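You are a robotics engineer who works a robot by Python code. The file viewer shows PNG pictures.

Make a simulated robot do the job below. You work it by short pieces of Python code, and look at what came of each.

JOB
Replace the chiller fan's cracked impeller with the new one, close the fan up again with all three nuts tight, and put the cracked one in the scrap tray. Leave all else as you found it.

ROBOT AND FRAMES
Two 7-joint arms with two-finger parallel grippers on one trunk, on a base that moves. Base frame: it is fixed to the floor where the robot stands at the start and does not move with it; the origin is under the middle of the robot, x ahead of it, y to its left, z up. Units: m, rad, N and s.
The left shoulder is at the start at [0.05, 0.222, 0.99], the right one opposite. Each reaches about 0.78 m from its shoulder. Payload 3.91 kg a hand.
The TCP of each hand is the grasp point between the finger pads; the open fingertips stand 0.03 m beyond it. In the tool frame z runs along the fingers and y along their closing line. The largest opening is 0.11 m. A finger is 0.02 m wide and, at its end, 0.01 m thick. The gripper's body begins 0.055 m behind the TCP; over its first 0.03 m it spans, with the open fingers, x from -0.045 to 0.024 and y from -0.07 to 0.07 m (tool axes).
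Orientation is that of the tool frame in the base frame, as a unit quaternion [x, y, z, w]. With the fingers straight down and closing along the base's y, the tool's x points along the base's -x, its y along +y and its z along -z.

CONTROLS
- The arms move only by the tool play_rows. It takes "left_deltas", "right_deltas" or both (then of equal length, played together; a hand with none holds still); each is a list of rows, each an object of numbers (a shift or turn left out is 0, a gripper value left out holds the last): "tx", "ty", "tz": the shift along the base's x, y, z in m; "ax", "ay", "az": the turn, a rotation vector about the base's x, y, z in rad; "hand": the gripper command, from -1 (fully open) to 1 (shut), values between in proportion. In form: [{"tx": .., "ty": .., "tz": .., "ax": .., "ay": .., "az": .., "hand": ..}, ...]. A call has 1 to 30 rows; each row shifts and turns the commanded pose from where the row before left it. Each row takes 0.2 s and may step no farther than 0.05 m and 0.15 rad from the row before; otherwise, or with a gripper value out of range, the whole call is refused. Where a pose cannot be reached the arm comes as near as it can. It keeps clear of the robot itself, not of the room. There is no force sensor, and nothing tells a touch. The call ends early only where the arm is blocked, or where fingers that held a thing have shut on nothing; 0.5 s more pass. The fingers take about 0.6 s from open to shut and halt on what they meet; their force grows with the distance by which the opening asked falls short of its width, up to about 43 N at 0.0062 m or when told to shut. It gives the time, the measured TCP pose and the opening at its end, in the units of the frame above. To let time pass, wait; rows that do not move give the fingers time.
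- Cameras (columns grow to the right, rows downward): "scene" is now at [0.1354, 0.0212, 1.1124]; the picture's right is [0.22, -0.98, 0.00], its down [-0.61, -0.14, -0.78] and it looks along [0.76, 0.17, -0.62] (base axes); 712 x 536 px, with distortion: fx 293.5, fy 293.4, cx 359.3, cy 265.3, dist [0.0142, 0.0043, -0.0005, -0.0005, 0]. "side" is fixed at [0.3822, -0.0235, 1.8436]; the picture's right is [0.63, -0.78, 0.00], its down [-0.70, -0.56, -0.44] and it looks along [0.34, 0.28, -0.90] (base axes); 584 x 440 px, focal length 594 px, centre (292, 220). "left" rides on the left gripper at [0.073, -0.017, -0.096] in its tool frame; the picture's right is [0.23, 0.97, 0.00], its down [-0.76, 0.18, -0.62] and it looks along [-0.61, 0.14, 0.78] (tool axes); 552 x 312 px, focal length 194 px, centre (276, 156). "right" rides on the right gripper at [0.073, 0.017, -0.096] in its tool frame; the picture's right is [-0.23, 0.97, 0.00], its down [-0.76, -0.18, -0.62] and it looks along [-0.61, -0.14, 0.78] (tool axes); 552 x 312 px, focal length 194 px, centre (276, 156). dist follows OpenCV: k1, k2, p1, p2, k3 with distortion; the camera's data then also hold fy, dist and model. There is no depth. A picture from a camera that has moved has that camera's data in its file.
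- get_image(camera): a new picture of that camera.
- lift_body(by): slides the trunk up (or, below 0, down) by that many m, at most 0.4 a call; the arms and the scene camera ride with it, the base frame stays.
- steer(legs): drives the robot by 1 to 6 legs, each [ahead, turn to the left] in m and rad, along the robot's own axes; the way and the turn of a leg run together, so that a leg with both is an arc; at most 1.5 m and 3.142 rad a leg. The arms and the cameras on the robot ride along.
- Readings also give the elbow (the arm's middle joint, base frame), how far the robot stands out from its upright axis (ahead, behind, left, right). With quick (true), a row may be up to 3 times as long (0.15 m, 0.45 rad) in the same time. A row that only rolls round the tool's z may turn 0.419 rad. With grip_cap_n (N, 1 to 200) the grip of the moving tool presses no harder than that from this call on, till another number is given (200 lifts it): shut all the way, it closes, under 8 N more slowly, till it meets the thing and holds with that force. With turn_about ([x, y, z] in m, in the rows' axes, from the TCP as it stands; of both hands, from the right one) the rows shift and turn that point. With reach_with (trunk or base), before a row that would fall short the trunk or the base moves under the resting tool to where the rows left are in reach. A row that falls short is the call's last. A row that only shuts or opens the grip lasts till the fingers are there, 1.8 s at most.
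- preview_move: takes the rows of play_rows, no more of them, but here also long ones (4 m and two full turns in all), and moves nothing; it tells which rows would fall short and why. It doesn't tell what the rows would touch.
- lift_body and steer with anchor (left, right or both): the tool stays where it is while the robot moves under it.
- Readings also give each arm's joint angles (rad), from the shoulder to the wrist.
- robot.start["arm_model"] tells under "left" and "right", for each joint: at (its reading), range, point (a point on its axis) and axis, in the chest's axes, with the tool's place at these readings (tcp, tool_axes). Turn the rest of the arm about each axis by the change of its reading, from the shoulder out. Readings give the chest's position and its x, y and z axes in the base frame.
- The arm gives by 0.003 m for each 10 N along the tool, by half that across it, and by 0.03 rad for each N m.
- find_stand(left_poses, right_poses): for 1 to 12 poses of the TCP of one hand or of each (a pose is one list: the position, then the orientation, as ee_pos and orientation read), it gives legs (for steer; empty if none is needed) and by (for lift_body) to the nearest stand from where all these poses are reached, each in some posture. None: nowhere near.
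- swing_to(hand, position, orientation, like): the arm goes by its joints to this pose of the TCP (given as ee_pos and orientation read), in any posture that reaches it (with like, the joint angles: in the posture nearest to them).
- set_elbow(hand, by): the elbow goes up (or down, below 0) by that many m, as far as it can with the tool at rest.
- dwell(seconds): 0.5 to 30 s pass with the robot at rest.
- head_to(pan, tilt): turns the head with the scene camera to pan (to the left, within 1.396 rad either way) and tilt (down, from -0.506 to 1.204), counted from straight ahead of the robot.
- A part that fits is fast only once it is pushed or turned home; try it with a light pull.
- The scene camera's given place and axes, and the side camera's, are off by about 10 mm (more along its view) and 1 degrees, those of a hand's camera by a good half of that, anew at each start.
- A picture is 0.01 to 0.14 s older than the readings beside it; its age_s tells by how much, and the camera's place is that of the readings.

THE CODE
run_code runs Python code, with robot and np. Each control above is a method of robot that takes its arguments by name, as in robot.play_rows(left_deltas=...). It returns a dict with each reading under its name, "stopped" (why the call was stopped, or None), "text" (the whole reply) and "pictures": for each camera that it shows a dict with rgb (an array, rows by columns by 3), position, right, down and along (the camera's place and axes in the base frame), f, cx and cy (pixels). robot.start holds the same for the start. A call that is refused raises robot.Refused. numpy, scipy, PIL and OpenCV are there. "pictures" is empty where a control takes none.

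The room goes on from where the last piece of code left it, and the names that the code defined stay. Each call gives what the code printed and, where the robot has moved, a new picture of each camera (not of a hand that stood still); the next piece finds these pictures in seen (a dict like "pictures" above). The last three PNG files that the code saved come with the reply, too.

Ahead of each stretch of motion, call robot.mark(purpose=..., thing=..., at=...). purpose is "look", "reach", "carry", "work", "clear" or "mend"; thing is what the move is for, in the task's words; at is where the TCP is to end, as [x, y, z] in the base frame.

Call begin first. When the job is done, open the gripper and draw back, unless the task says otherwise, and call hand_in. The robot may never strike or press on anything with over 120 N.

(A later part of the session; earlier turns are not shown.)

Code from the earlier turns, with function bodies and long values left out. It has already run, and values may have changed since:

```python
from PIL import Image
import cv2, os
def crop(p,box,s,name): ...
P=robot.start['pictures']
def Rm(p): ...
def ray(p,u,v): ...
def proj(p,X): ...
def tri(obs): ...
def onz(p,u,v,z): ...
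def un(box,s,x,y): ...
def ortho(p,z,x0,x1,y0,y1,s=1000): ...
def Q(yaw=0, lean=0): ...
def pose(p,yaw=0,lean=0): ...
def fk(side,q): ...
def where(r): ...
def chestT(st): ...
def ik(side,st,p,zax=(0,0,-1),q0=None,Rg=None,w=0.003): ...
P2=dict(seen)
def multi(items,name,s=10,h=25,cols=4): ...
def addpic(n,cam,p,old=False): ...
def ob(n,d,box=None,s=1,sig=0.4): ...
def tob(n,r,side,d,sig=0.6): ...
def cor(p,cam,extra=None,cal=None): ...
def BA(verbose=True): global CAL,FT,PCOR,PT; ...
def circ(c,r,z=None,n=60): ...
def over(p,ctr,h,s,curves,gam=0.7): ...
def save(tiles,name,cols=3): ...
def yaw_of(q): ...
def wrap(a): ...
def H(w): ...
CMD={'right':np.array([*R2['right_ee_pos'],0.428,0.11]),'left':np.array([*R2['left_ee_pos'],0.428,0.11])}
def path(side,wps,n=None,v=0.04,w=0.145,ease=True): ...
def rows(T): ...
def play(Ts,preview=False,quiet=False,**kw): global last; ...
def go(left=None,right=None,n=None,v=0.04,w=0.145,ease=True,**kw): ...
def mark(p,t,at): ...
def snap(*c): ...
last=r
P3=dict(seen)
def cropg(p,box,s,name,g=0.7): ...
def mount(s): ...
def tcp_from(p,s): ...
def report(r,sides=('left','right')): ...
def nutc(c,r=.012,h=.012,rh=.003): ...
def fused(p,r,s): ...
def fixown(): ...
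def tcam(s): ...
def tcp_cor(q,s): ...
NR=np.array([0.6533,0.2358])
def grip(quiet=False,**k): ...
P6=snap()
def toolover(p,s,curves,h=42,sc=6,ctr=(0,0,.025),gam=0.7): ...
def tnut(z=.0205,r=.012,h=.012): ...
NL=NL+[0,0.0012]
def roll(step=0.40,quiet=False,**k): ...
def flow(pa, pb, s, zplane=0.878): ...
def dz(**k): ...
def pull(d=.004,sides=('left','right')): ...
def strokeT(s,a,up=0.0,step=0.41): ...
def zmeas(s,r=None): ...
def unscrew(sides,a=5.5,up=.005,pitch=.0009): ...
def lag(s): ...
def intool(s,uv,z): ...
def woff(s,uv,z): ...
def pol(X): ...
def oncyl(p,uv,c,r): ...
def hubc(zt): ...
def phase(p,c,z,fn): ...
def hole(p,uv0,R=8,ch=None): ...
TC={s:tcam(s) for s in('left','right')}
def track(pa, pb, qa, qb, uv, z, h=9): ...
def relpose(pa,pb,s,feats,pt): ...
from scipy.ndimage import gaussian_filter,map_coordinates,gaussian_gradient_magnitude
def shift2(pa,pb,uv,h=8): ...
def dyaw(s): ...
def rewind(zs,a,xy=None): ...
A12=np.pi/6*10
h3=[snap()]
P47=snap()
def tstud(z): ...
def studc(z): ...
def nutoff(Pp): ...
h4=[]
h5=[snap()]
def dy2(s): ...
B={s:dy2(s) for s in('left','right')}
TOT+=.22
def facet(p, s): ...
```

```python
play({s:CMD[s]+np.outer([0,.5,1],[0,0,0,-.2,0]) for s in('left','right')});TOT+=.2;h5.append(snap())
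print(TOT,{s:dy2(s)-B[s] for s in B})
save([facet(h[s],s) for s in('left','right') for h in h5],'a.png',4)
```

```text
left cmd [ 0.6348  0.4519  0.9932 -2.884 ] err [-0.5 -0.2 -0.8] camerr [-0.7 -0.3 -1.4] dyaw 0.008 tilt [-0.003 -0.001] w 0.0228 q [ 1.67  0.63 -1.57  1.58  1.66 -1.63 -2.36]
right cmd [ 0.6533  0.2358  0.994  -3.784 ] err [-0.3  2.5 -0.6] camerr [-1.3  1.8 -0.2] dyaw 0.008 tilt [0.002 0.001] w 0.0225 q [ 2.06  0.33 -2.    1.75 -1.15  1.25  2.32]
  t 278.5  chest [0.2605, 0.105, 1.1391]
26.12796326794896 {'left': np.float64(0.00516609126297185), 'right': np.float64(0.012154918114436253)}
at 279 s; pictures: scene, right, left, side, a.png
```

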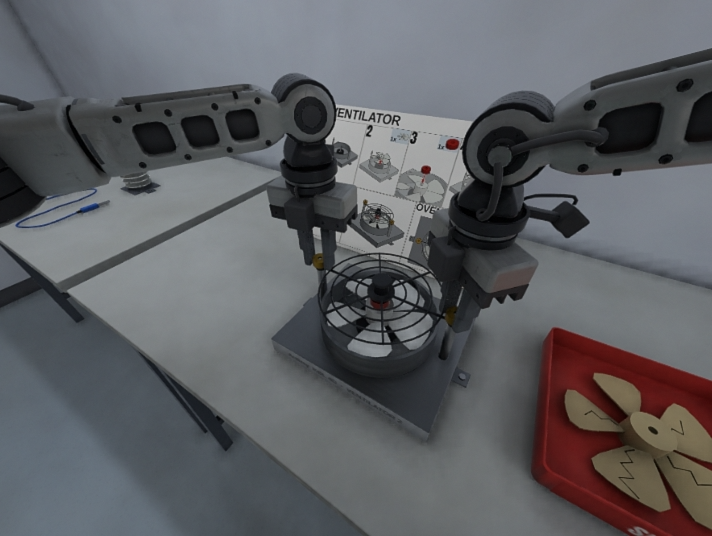

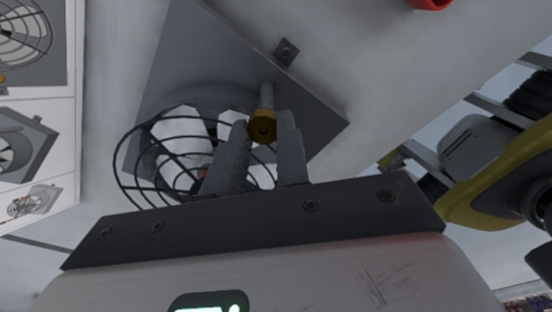

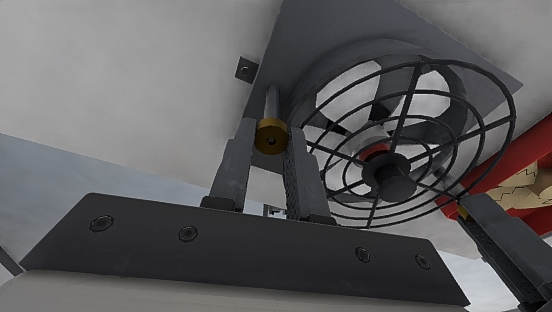

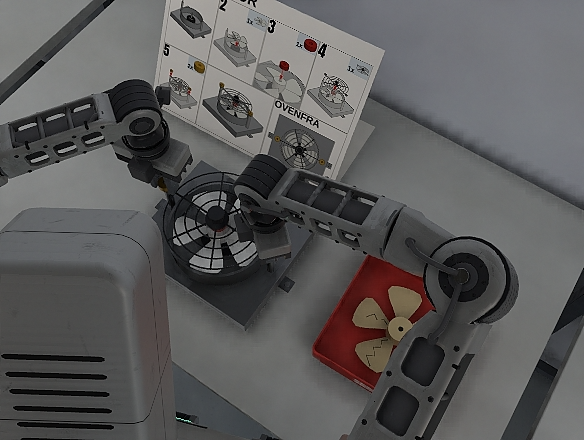

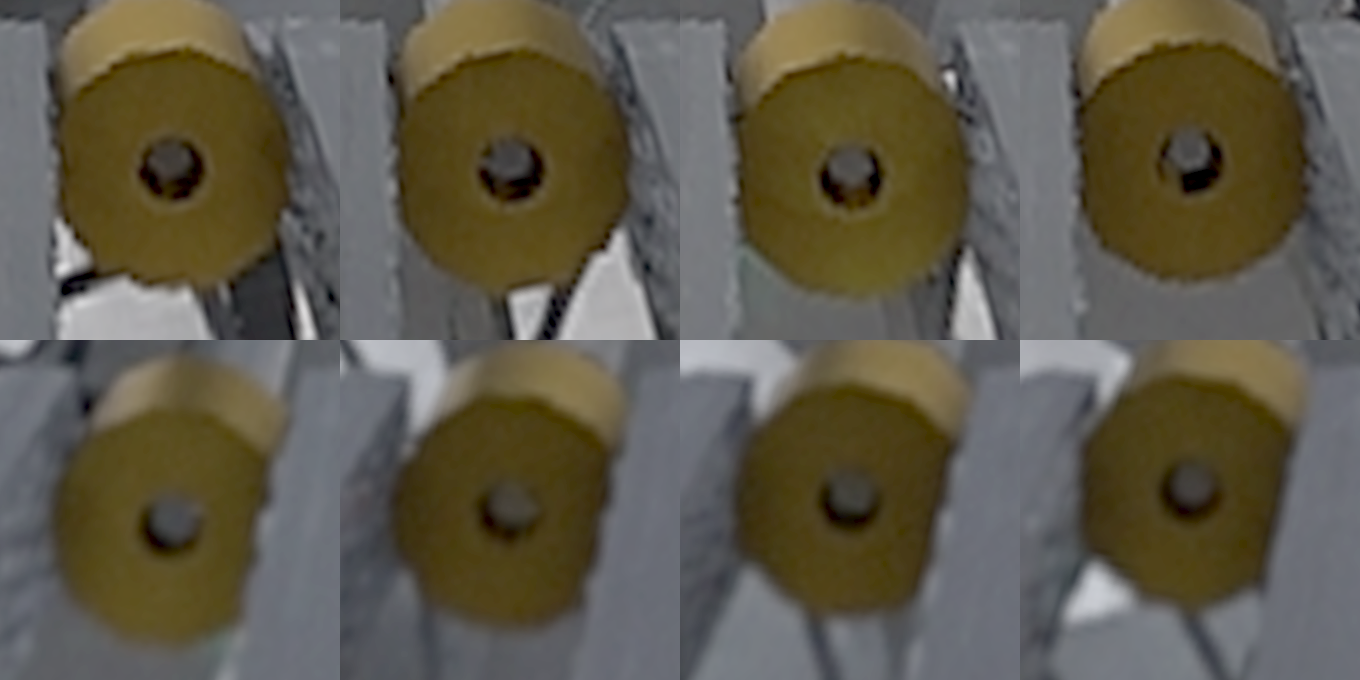

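```python
def polyphase(p,s,R=.0118,z=.0205,ns=(10,12,14,16)):
    img=p['rgb'].astype(float);ch=np.log(img+8)
    c=intool(s,hole(p,proj(TC[s],[0,0,z]),R=6.5,ch=0),z)[:2]
    a=np.r_[np.linspace(-1.0,1.0,70),np.linspace(np.pi-.9,np.pi+.9,64)];rr=np.linspace(R-.0022,R+.0022,45)
    for it in range(3):
        X=np.c_[(c[0]+np.outer(np.cos(a),rr)).ravel(),(c[1]+np.outer(np.sin(a),rr)).ravel(),np.full(a.size*rr.size,z)];uv=proj(TC[s],X)
        V=np.stack([map_coordinates(gaussian_filter(img[...,k],.6),[uv[:,1],uv[:,0]],order=3).reshape(a.size,-1) for k in range(3)],-1)
        G=np.linalg.norm(np.gradient(V,axis=1),axis=2);G=np.clip(G/G.max(1,keepdims=True)-.6,0,None);re=(G*rr).sum(1)/G.sum(1)
        A=np.c_[np.ones_like(a),np.cos(a),np.sin(a)];k=np.linalg.lstsq(A,re,rcond=None)[0];c=c+k[1:]
    out={}
    for n in ns:
        A=np.c_[np.ones_like(a),np.cos(a),np.sin(a),np.cos(2*a),np.sin(2*a),np.cos(n*a),np.sin(n*a)];k=np.linalg.lstsq(A,re,rcond=None)[0]
        out[n]=(round(float(np.hypot(*k[-2:])*1e3),3),round(float(np.arctan2(k[-1],k[-2])/n),3))
    return out
for s in('left','right'):
    for h in [x[1] for x in h4]+h5:
        o=polyphase(h[s],s);y=yaw_of(tcp_from(h[s],s)[1].as_quat());print(s,o,'world phase %.3f'%((y-o[12][1])%(np.pi/6)))
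for h in h3+[P47]:
    o=polyphase(h['right'],'right',R=.0143);y=yaw_of(tcp_from(h['right'],'right')[1].as_quat());print('red',o,'world phase %.3f'%((y-o[12][1])%(np.pi/6)))
```

```text
left {10: (0.128, 0.168), 12: (0.121, 0.185), 14: (0.037, -0.171), 16: (0.08, -0.051)} world phase 0.281
left {10: (0.124, 0.233), 12: (0.103, 0.139), 14: (0.105, 0.131), 16: (0.071, -0.156)} world phase 0.327
left {10: (0.244, 0.283), 12: (0.085, 0.112), 14: (0.07, 0.087), 16: (0.163, 0.174)} world phase 0.354
left {10: (0.084, 0.227), 12: (0.26, 0.094), 14: (0.127, 0.106), 16: (0.151, -0.181)} world phase 0.237
left {10: (0.404, 0.197), 12: (0.265, 0.098), 14: (0.15, 0.021), 16: (0.049, 0.169)} world phase 0.069
left {10: (0.09, -0.176), 12: (0.141, -0.212), 14: (0.073, -0.056), 16: (0.15, 0.003)} world phase 0.154
left {10: (0.131, 0.268), 12: (0.085, -0.239), 14: (0.013, 0.045), 16: (0.057, 0.07)} world phase 0.505
right {10: (0.189, 0.012), 12: (0.341, -0.074), 14: (0.222, -0.162), 16: (0.213, 0.179)} world phase 0.159
right {10: (0.173, 0.11), 12: (0.335, -0.043), 14: (0.136, -0.104), 16: (0.161, 0.195)} world phase 0.125
right {10: (0.098, 0.063), 12: (0.34, -0.057), 14: (0.132, -0.113), 16: (0.216, 0.18)} world phase 0.139
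right {10: (0.146, 0.087), 12: (0.266, -0.066), 14: (0.22, -0.121), 16: (0.158, -0.186)} world phase 0.014
right {10: (0.12, 0.094), 12: (0.144, -0.159), 14: (0.204, -0.192), 16: (0.059, 0.177)} world phase 0.468
right {10: (0.279, 0.209), 12: (0.207, 0.033), 14: (0.161, -0.095), 16: (0.189, -0.164)} world phase 0.047
right {10: (0.141, 0.119), 12: (0.207, -0.023), 14: (0.177, -0.045), 16: (0.063, -0.04)} world phase 0.435
red {10: (0.061, -0.139), 12: (0.222, -0.111), 14: (0.053, -0.068), 16: (0.099, 0.095)} world phase 0.140
red {10: (0.099, -0.092), 12: (0.261, -0.131), 14: (0.088, -0.195), 16: (0.113, 0.099)} world phase 0.383
red {10: (0.116, -0.178), 12: (0.205, -0.121), 14: (0.01, 0.004), 16: (0.074, 0.111)} world phase 0.074
red {10: (0.12, -0.154), 12: (0.229, -0.124), 14: (0.05, 0.205), 16: (0.09, 0.125)} world phase 0.304
red {10: (0.015, 0.023), 12: (0.287, -0.083), 14: (0.039, -0.029), 16: (0.135, 0.162)} world phase 0.504
red {10: (0.14, -0.104), 12: (0.338, -0.105), 14: (0.094, -0.134), 16: (0.105, 0.152)} world phase 0.407
red {10: (0.193, -0.179), 12: (0.287, -0.196), 14: (0.097, -0.203), 16: (0.108, 0.02)} world phase 0.478
at 279 s; pictures: none, as the robot has not moved
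```

```python
def unroll(p,s,R=.0118,z=.0205):
    c=intool(s,hole(p,proj(TC[s],[0,0,z]),R=6.5 if R<.013 else 8,ch=0),z)[:2]
    a=np.linspace(-np.pi/2,3*np.pi/2,1256);rr=np.linspace(R+.003,R-.003,120)
    X=np.c_[(c[0]+np.outer(rr,np.cos(a))).ravel(),(c[1]+np.outer(rr,np.sin(a))).ravel(),np.full(a.size*rr.size,z)]
    uv=proj(TC[s],X).reshape(120,-1,2).astype(np.float32)
    im=cv2.remap(cv2.GaussianBlur(p['rgb'].astype(np.float32),(0,0),.7 if s=='left' else .4),uv[...,0],uv[...,1],cv2.INTER_CUBIC)
    im=(255*np.clip(im/200,0,1)**.6).astype(np.uint8).copy();im[-2:]=255
    for k in range(13): cv2.line(im,(int(k*1256/12),110),(int(k*1256/12),120),(0,255,255),1)
    return im
Image.fromarray(np.vstack([unroll(h[s],s) for s in('left','right') for h in h5])).save('a.png')
Image.fromarray(np.vstack([unroll(h['right'],'right',.0143) for h in h3+[P47]])).save('b.png')
save([toolover(h[s],s,[],h=22,sc=8,gam=.55) for s in('left','right') for h in h5],'c.png',4)
```

```text
at 279 s; pictures: a.png, b.png, c.png
```

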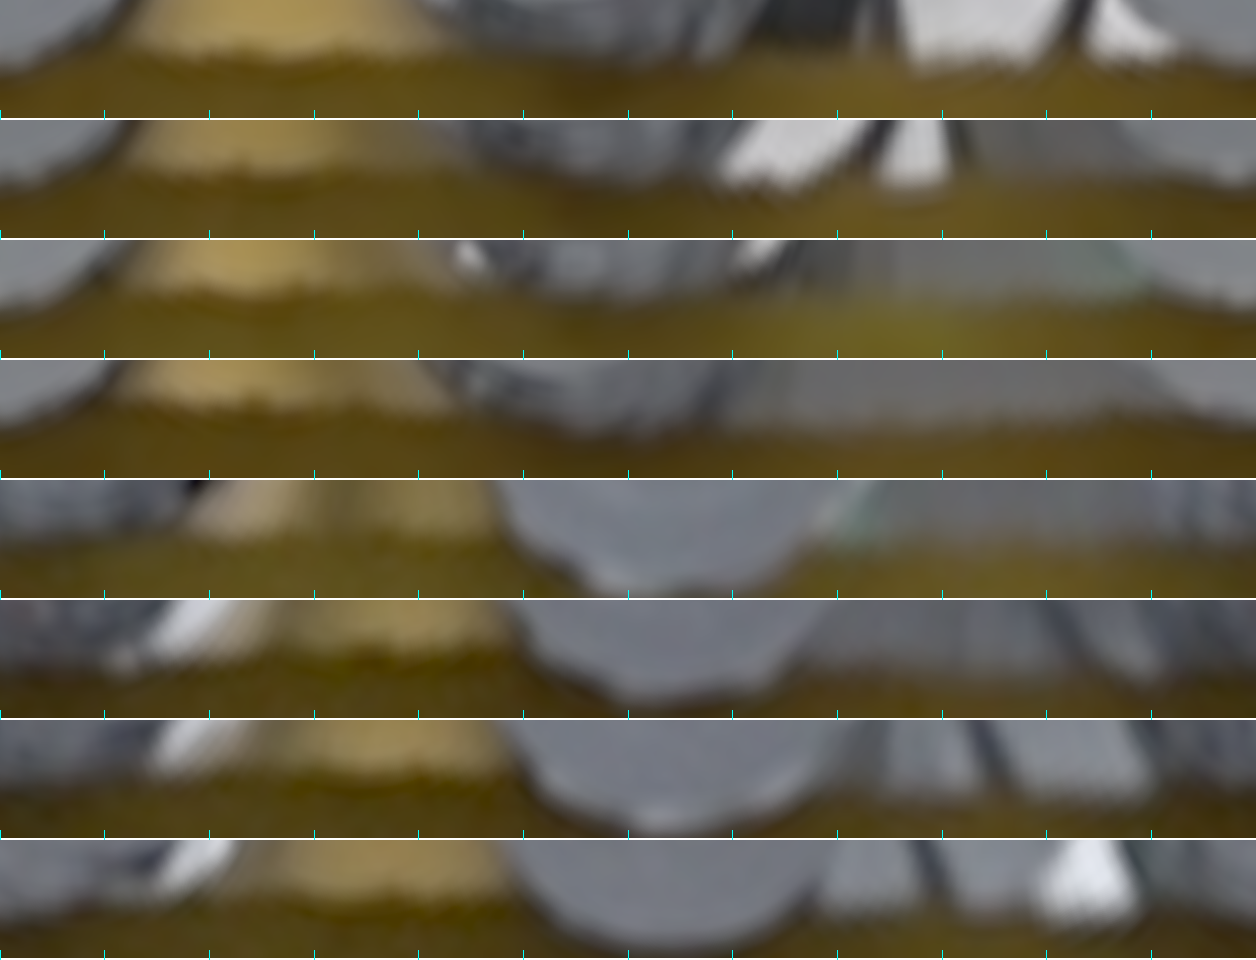

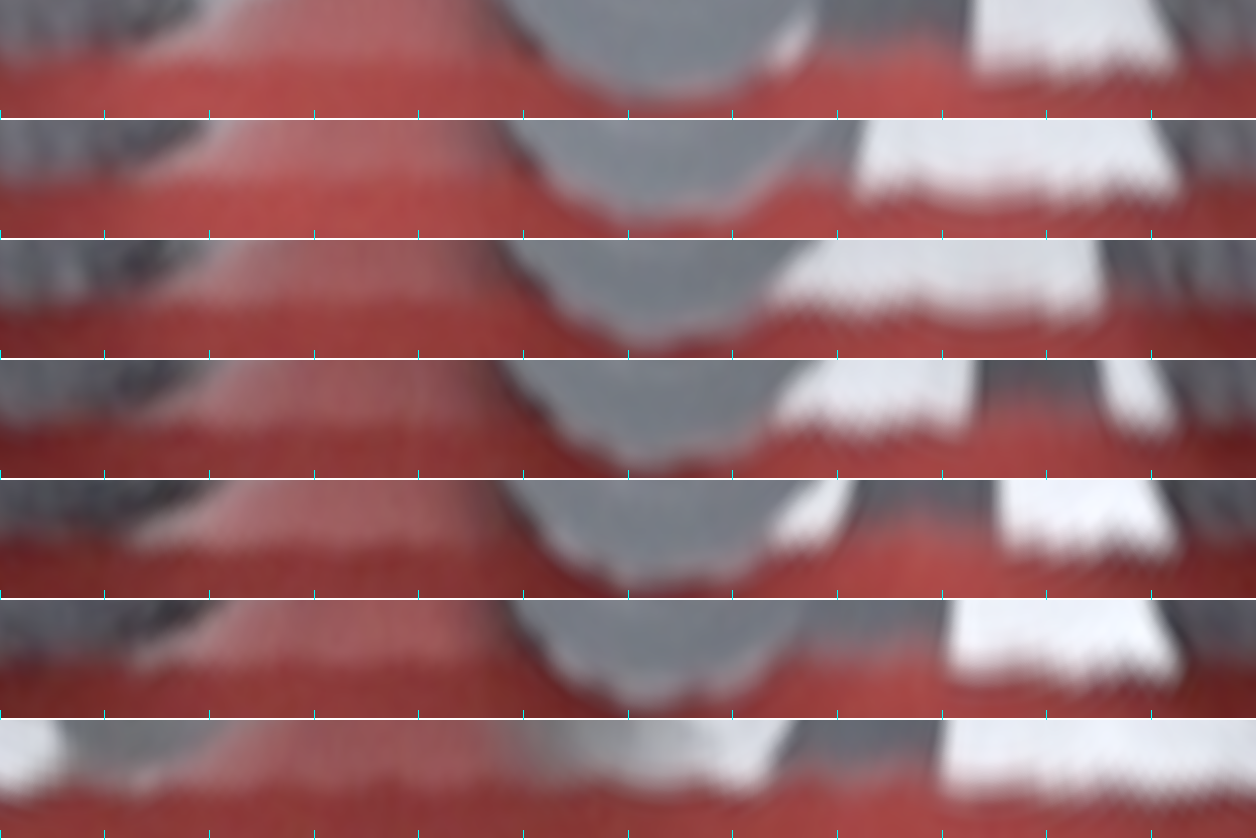

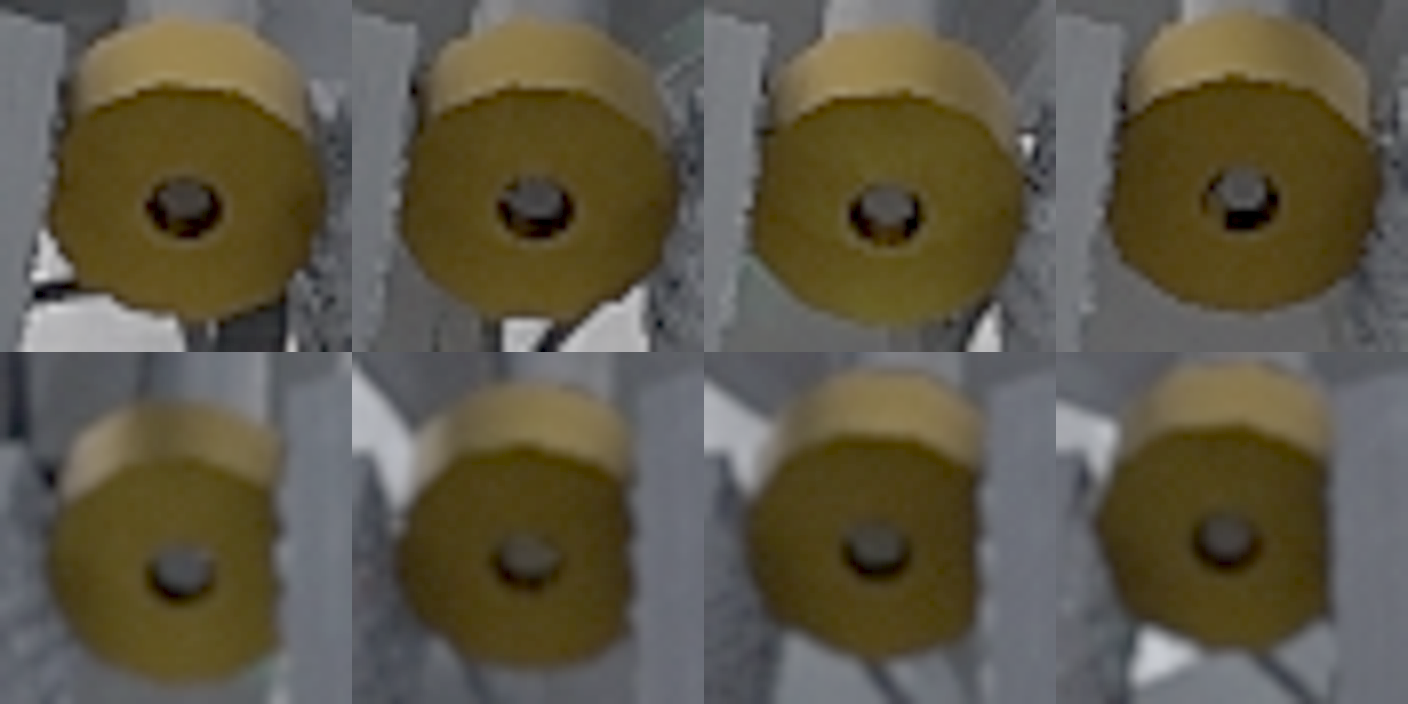

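```python
o=pull(.003)
assert max(o.values())<0.0018
mark('clear','guard nuts',[0.62,0.08,1.11])
grip(left=.05,right=.05,quiet=True)
yl=CMD['left'][3];yr=CMD['right'][3]
wl=[[*NL,1.035,yl,.05],[0.55,0.58,1.11,yl+.5,.11]]
wr=[[*NR,1.035,yr,.05],[0.68,0.08,1.11,yr+.5,.11]]
mark('clear','guard nuts',wr[-1])
go(left=wl,right=wr,preview=True)
go(left=wl,right=wr,v=0.03)
PF=snap()
os.remove('pull.png')
cropg(PF['scene'],(260,230,490,450),5,'a.png')
Image.fromarray(flow(P3['scene'],PF['scene'],0)[235:385,295:480]).resize((1295,1050),Image.BICUBIC).point(lambda x:255*(x/255)**.7).save('b.png')
Image.fromarray(flow(P['side'],PF['side'],0)).resize((1168,880),Image.BICUBIC).save('c.png')
for nm,uv in [('nutL',(320,261)),('nutR',(455,317)),('knob',(381,282)),('static',(274,340)),('static',(428,434)),('static',(461,377))]: print(nm,shift2(P2['scene'],PF['scene'],uv,h=9))
```

```text
left rose 0.0 / -0.1 mm of 3.0 w 0.0228
right rose 0.0 / 0.4 mm of 3.0 w 0.0224
9 rows: every row is in reach
left cmd [ 0.55   0.58   1.11  -2.384] err [ 0.1  1.1 -2.2] camerr [-0.4  2.4 -2.4] dyaw 0.009 tilt [-0.004  0.002] w 0.1097 q [ 1.87  0.95 -1.48  1.53  1.74 -1.92 -2.19]
right cmd [ 0.68   0.08   1.11  -3.284] err [ 1.  -1.  -1.8] camerr [ 0.1 -0.4 -2.2] dyaw -0.000 tilt [0.003 0.004] w 0.1099 q [ 2.28  0.87 -1.87  1.96 -1.07  1.64  1.61]
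  t 283.3  chest [0.2603, 0.106, 1.1393]
nutL (array([-0.02,  0.46]), 0.14)
nutR (array([0.15, 0.44]), 0.29)
knob (array([0.8 , 0.38]), 0.5)
static (array([-0.1 ,  0.35]), 0.1)
static (array([0.05, 0.31]), 0.33)
static (array([-0.08,  0.36]), 0.2)
at 283 s; pictures: scene, right, left, side, a.png, b.png, c.png
```

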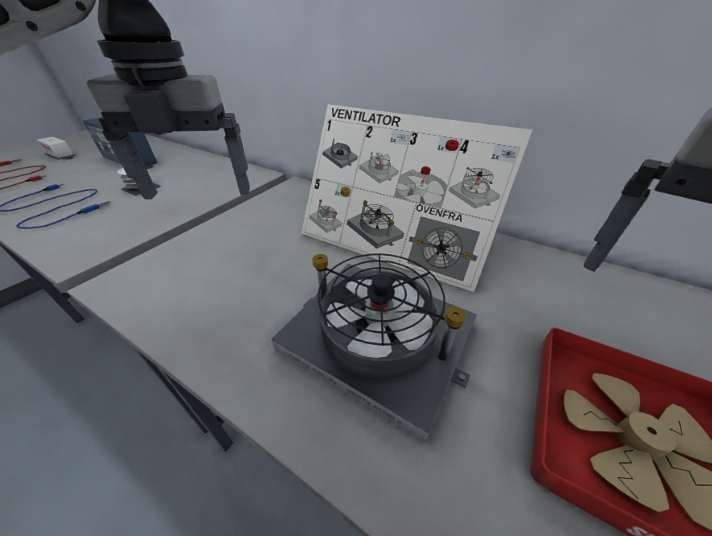

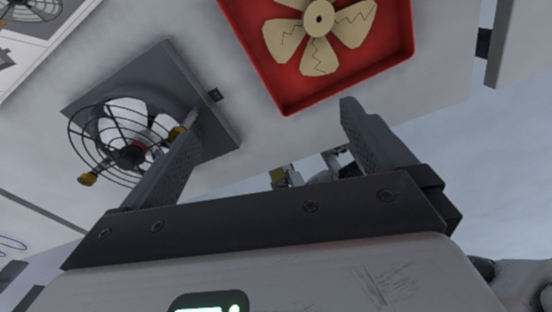

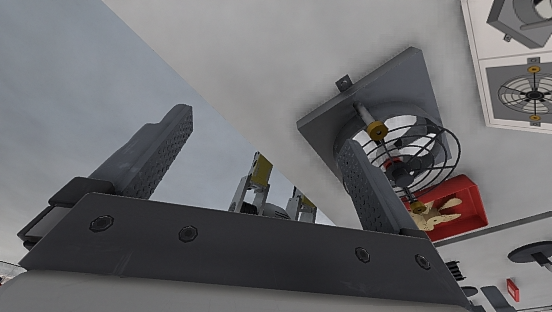

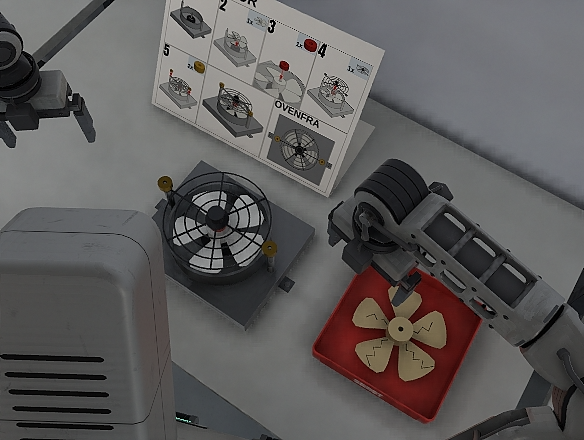

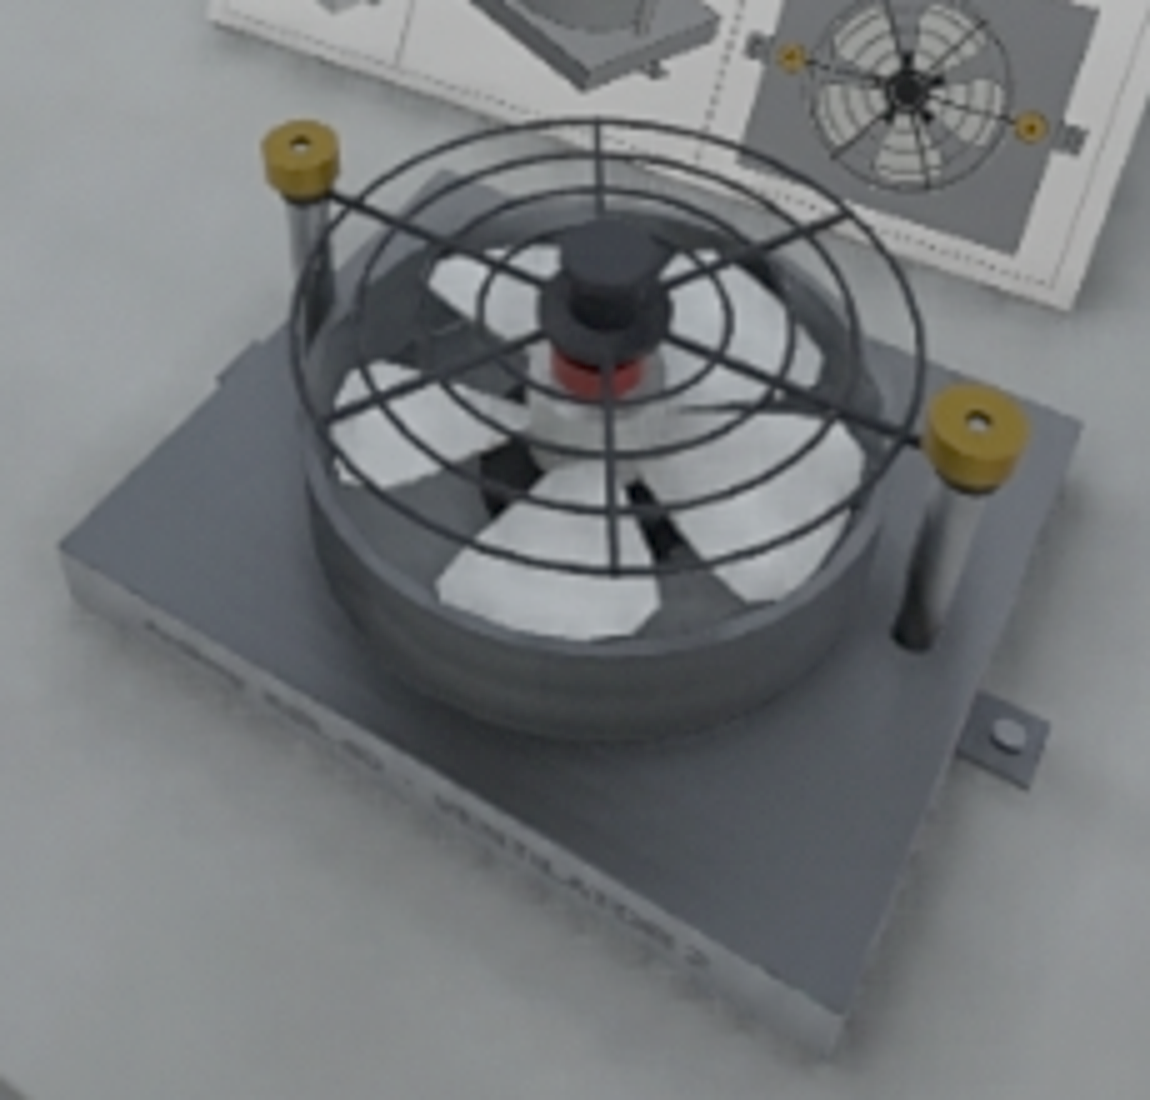

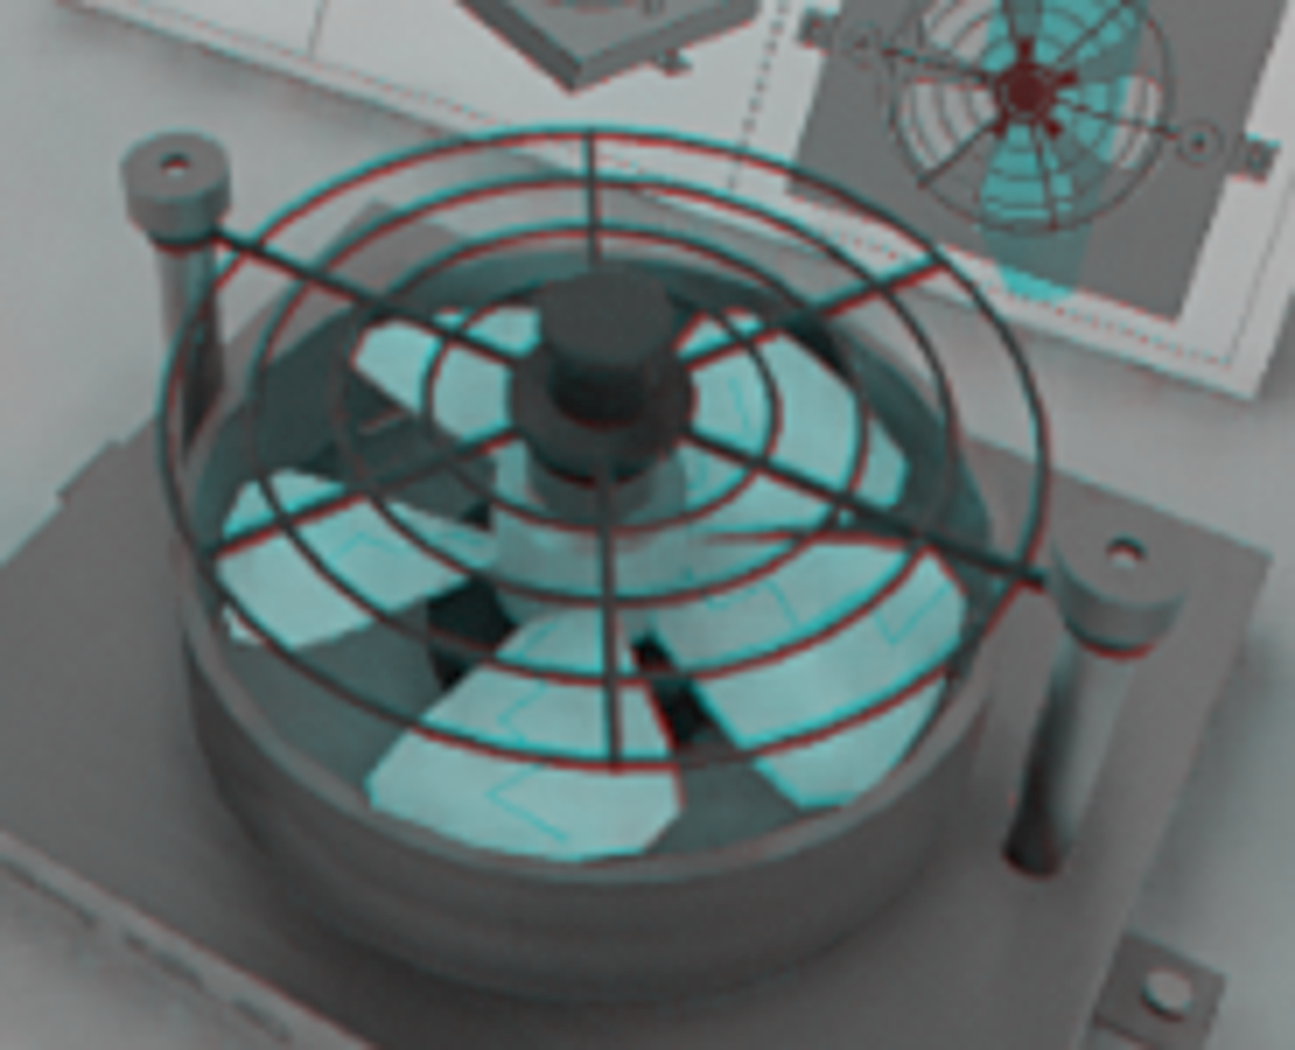

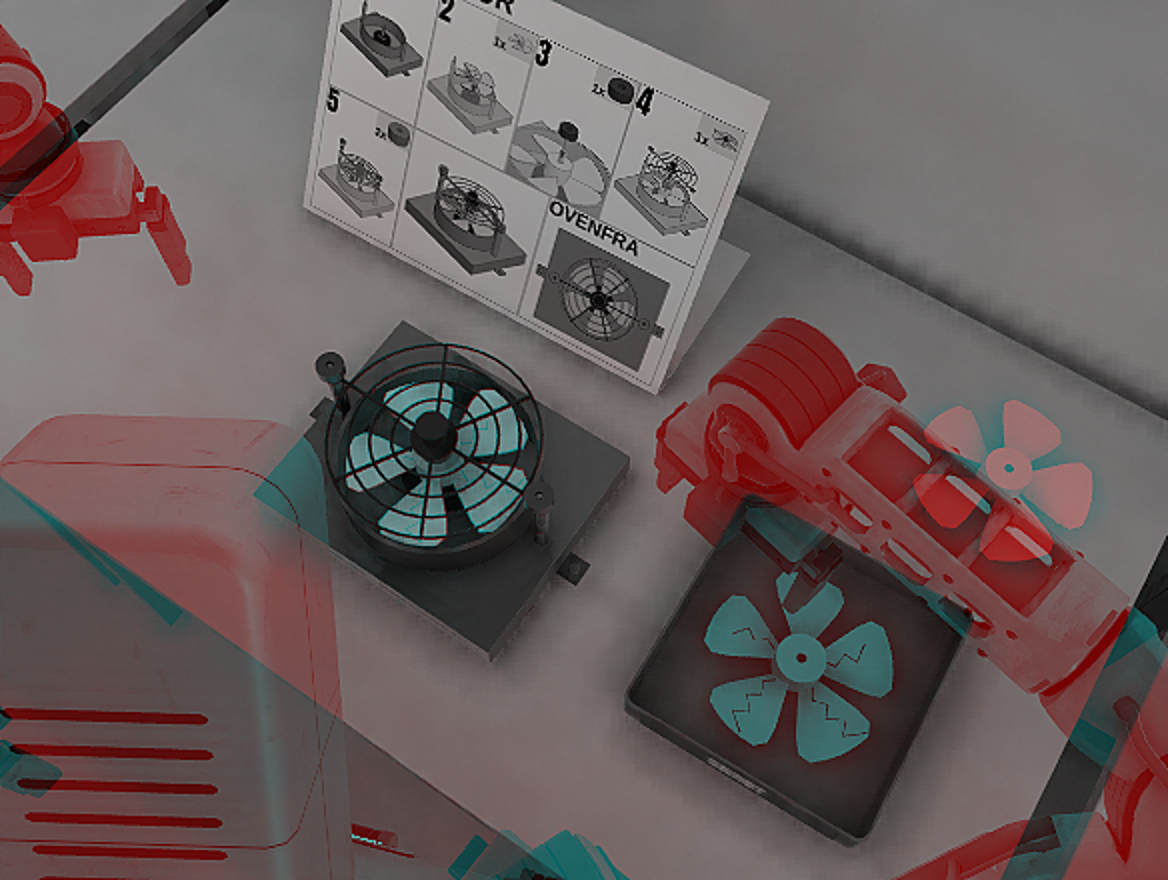

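Request:
hand_in()

```text
Handed in.
```

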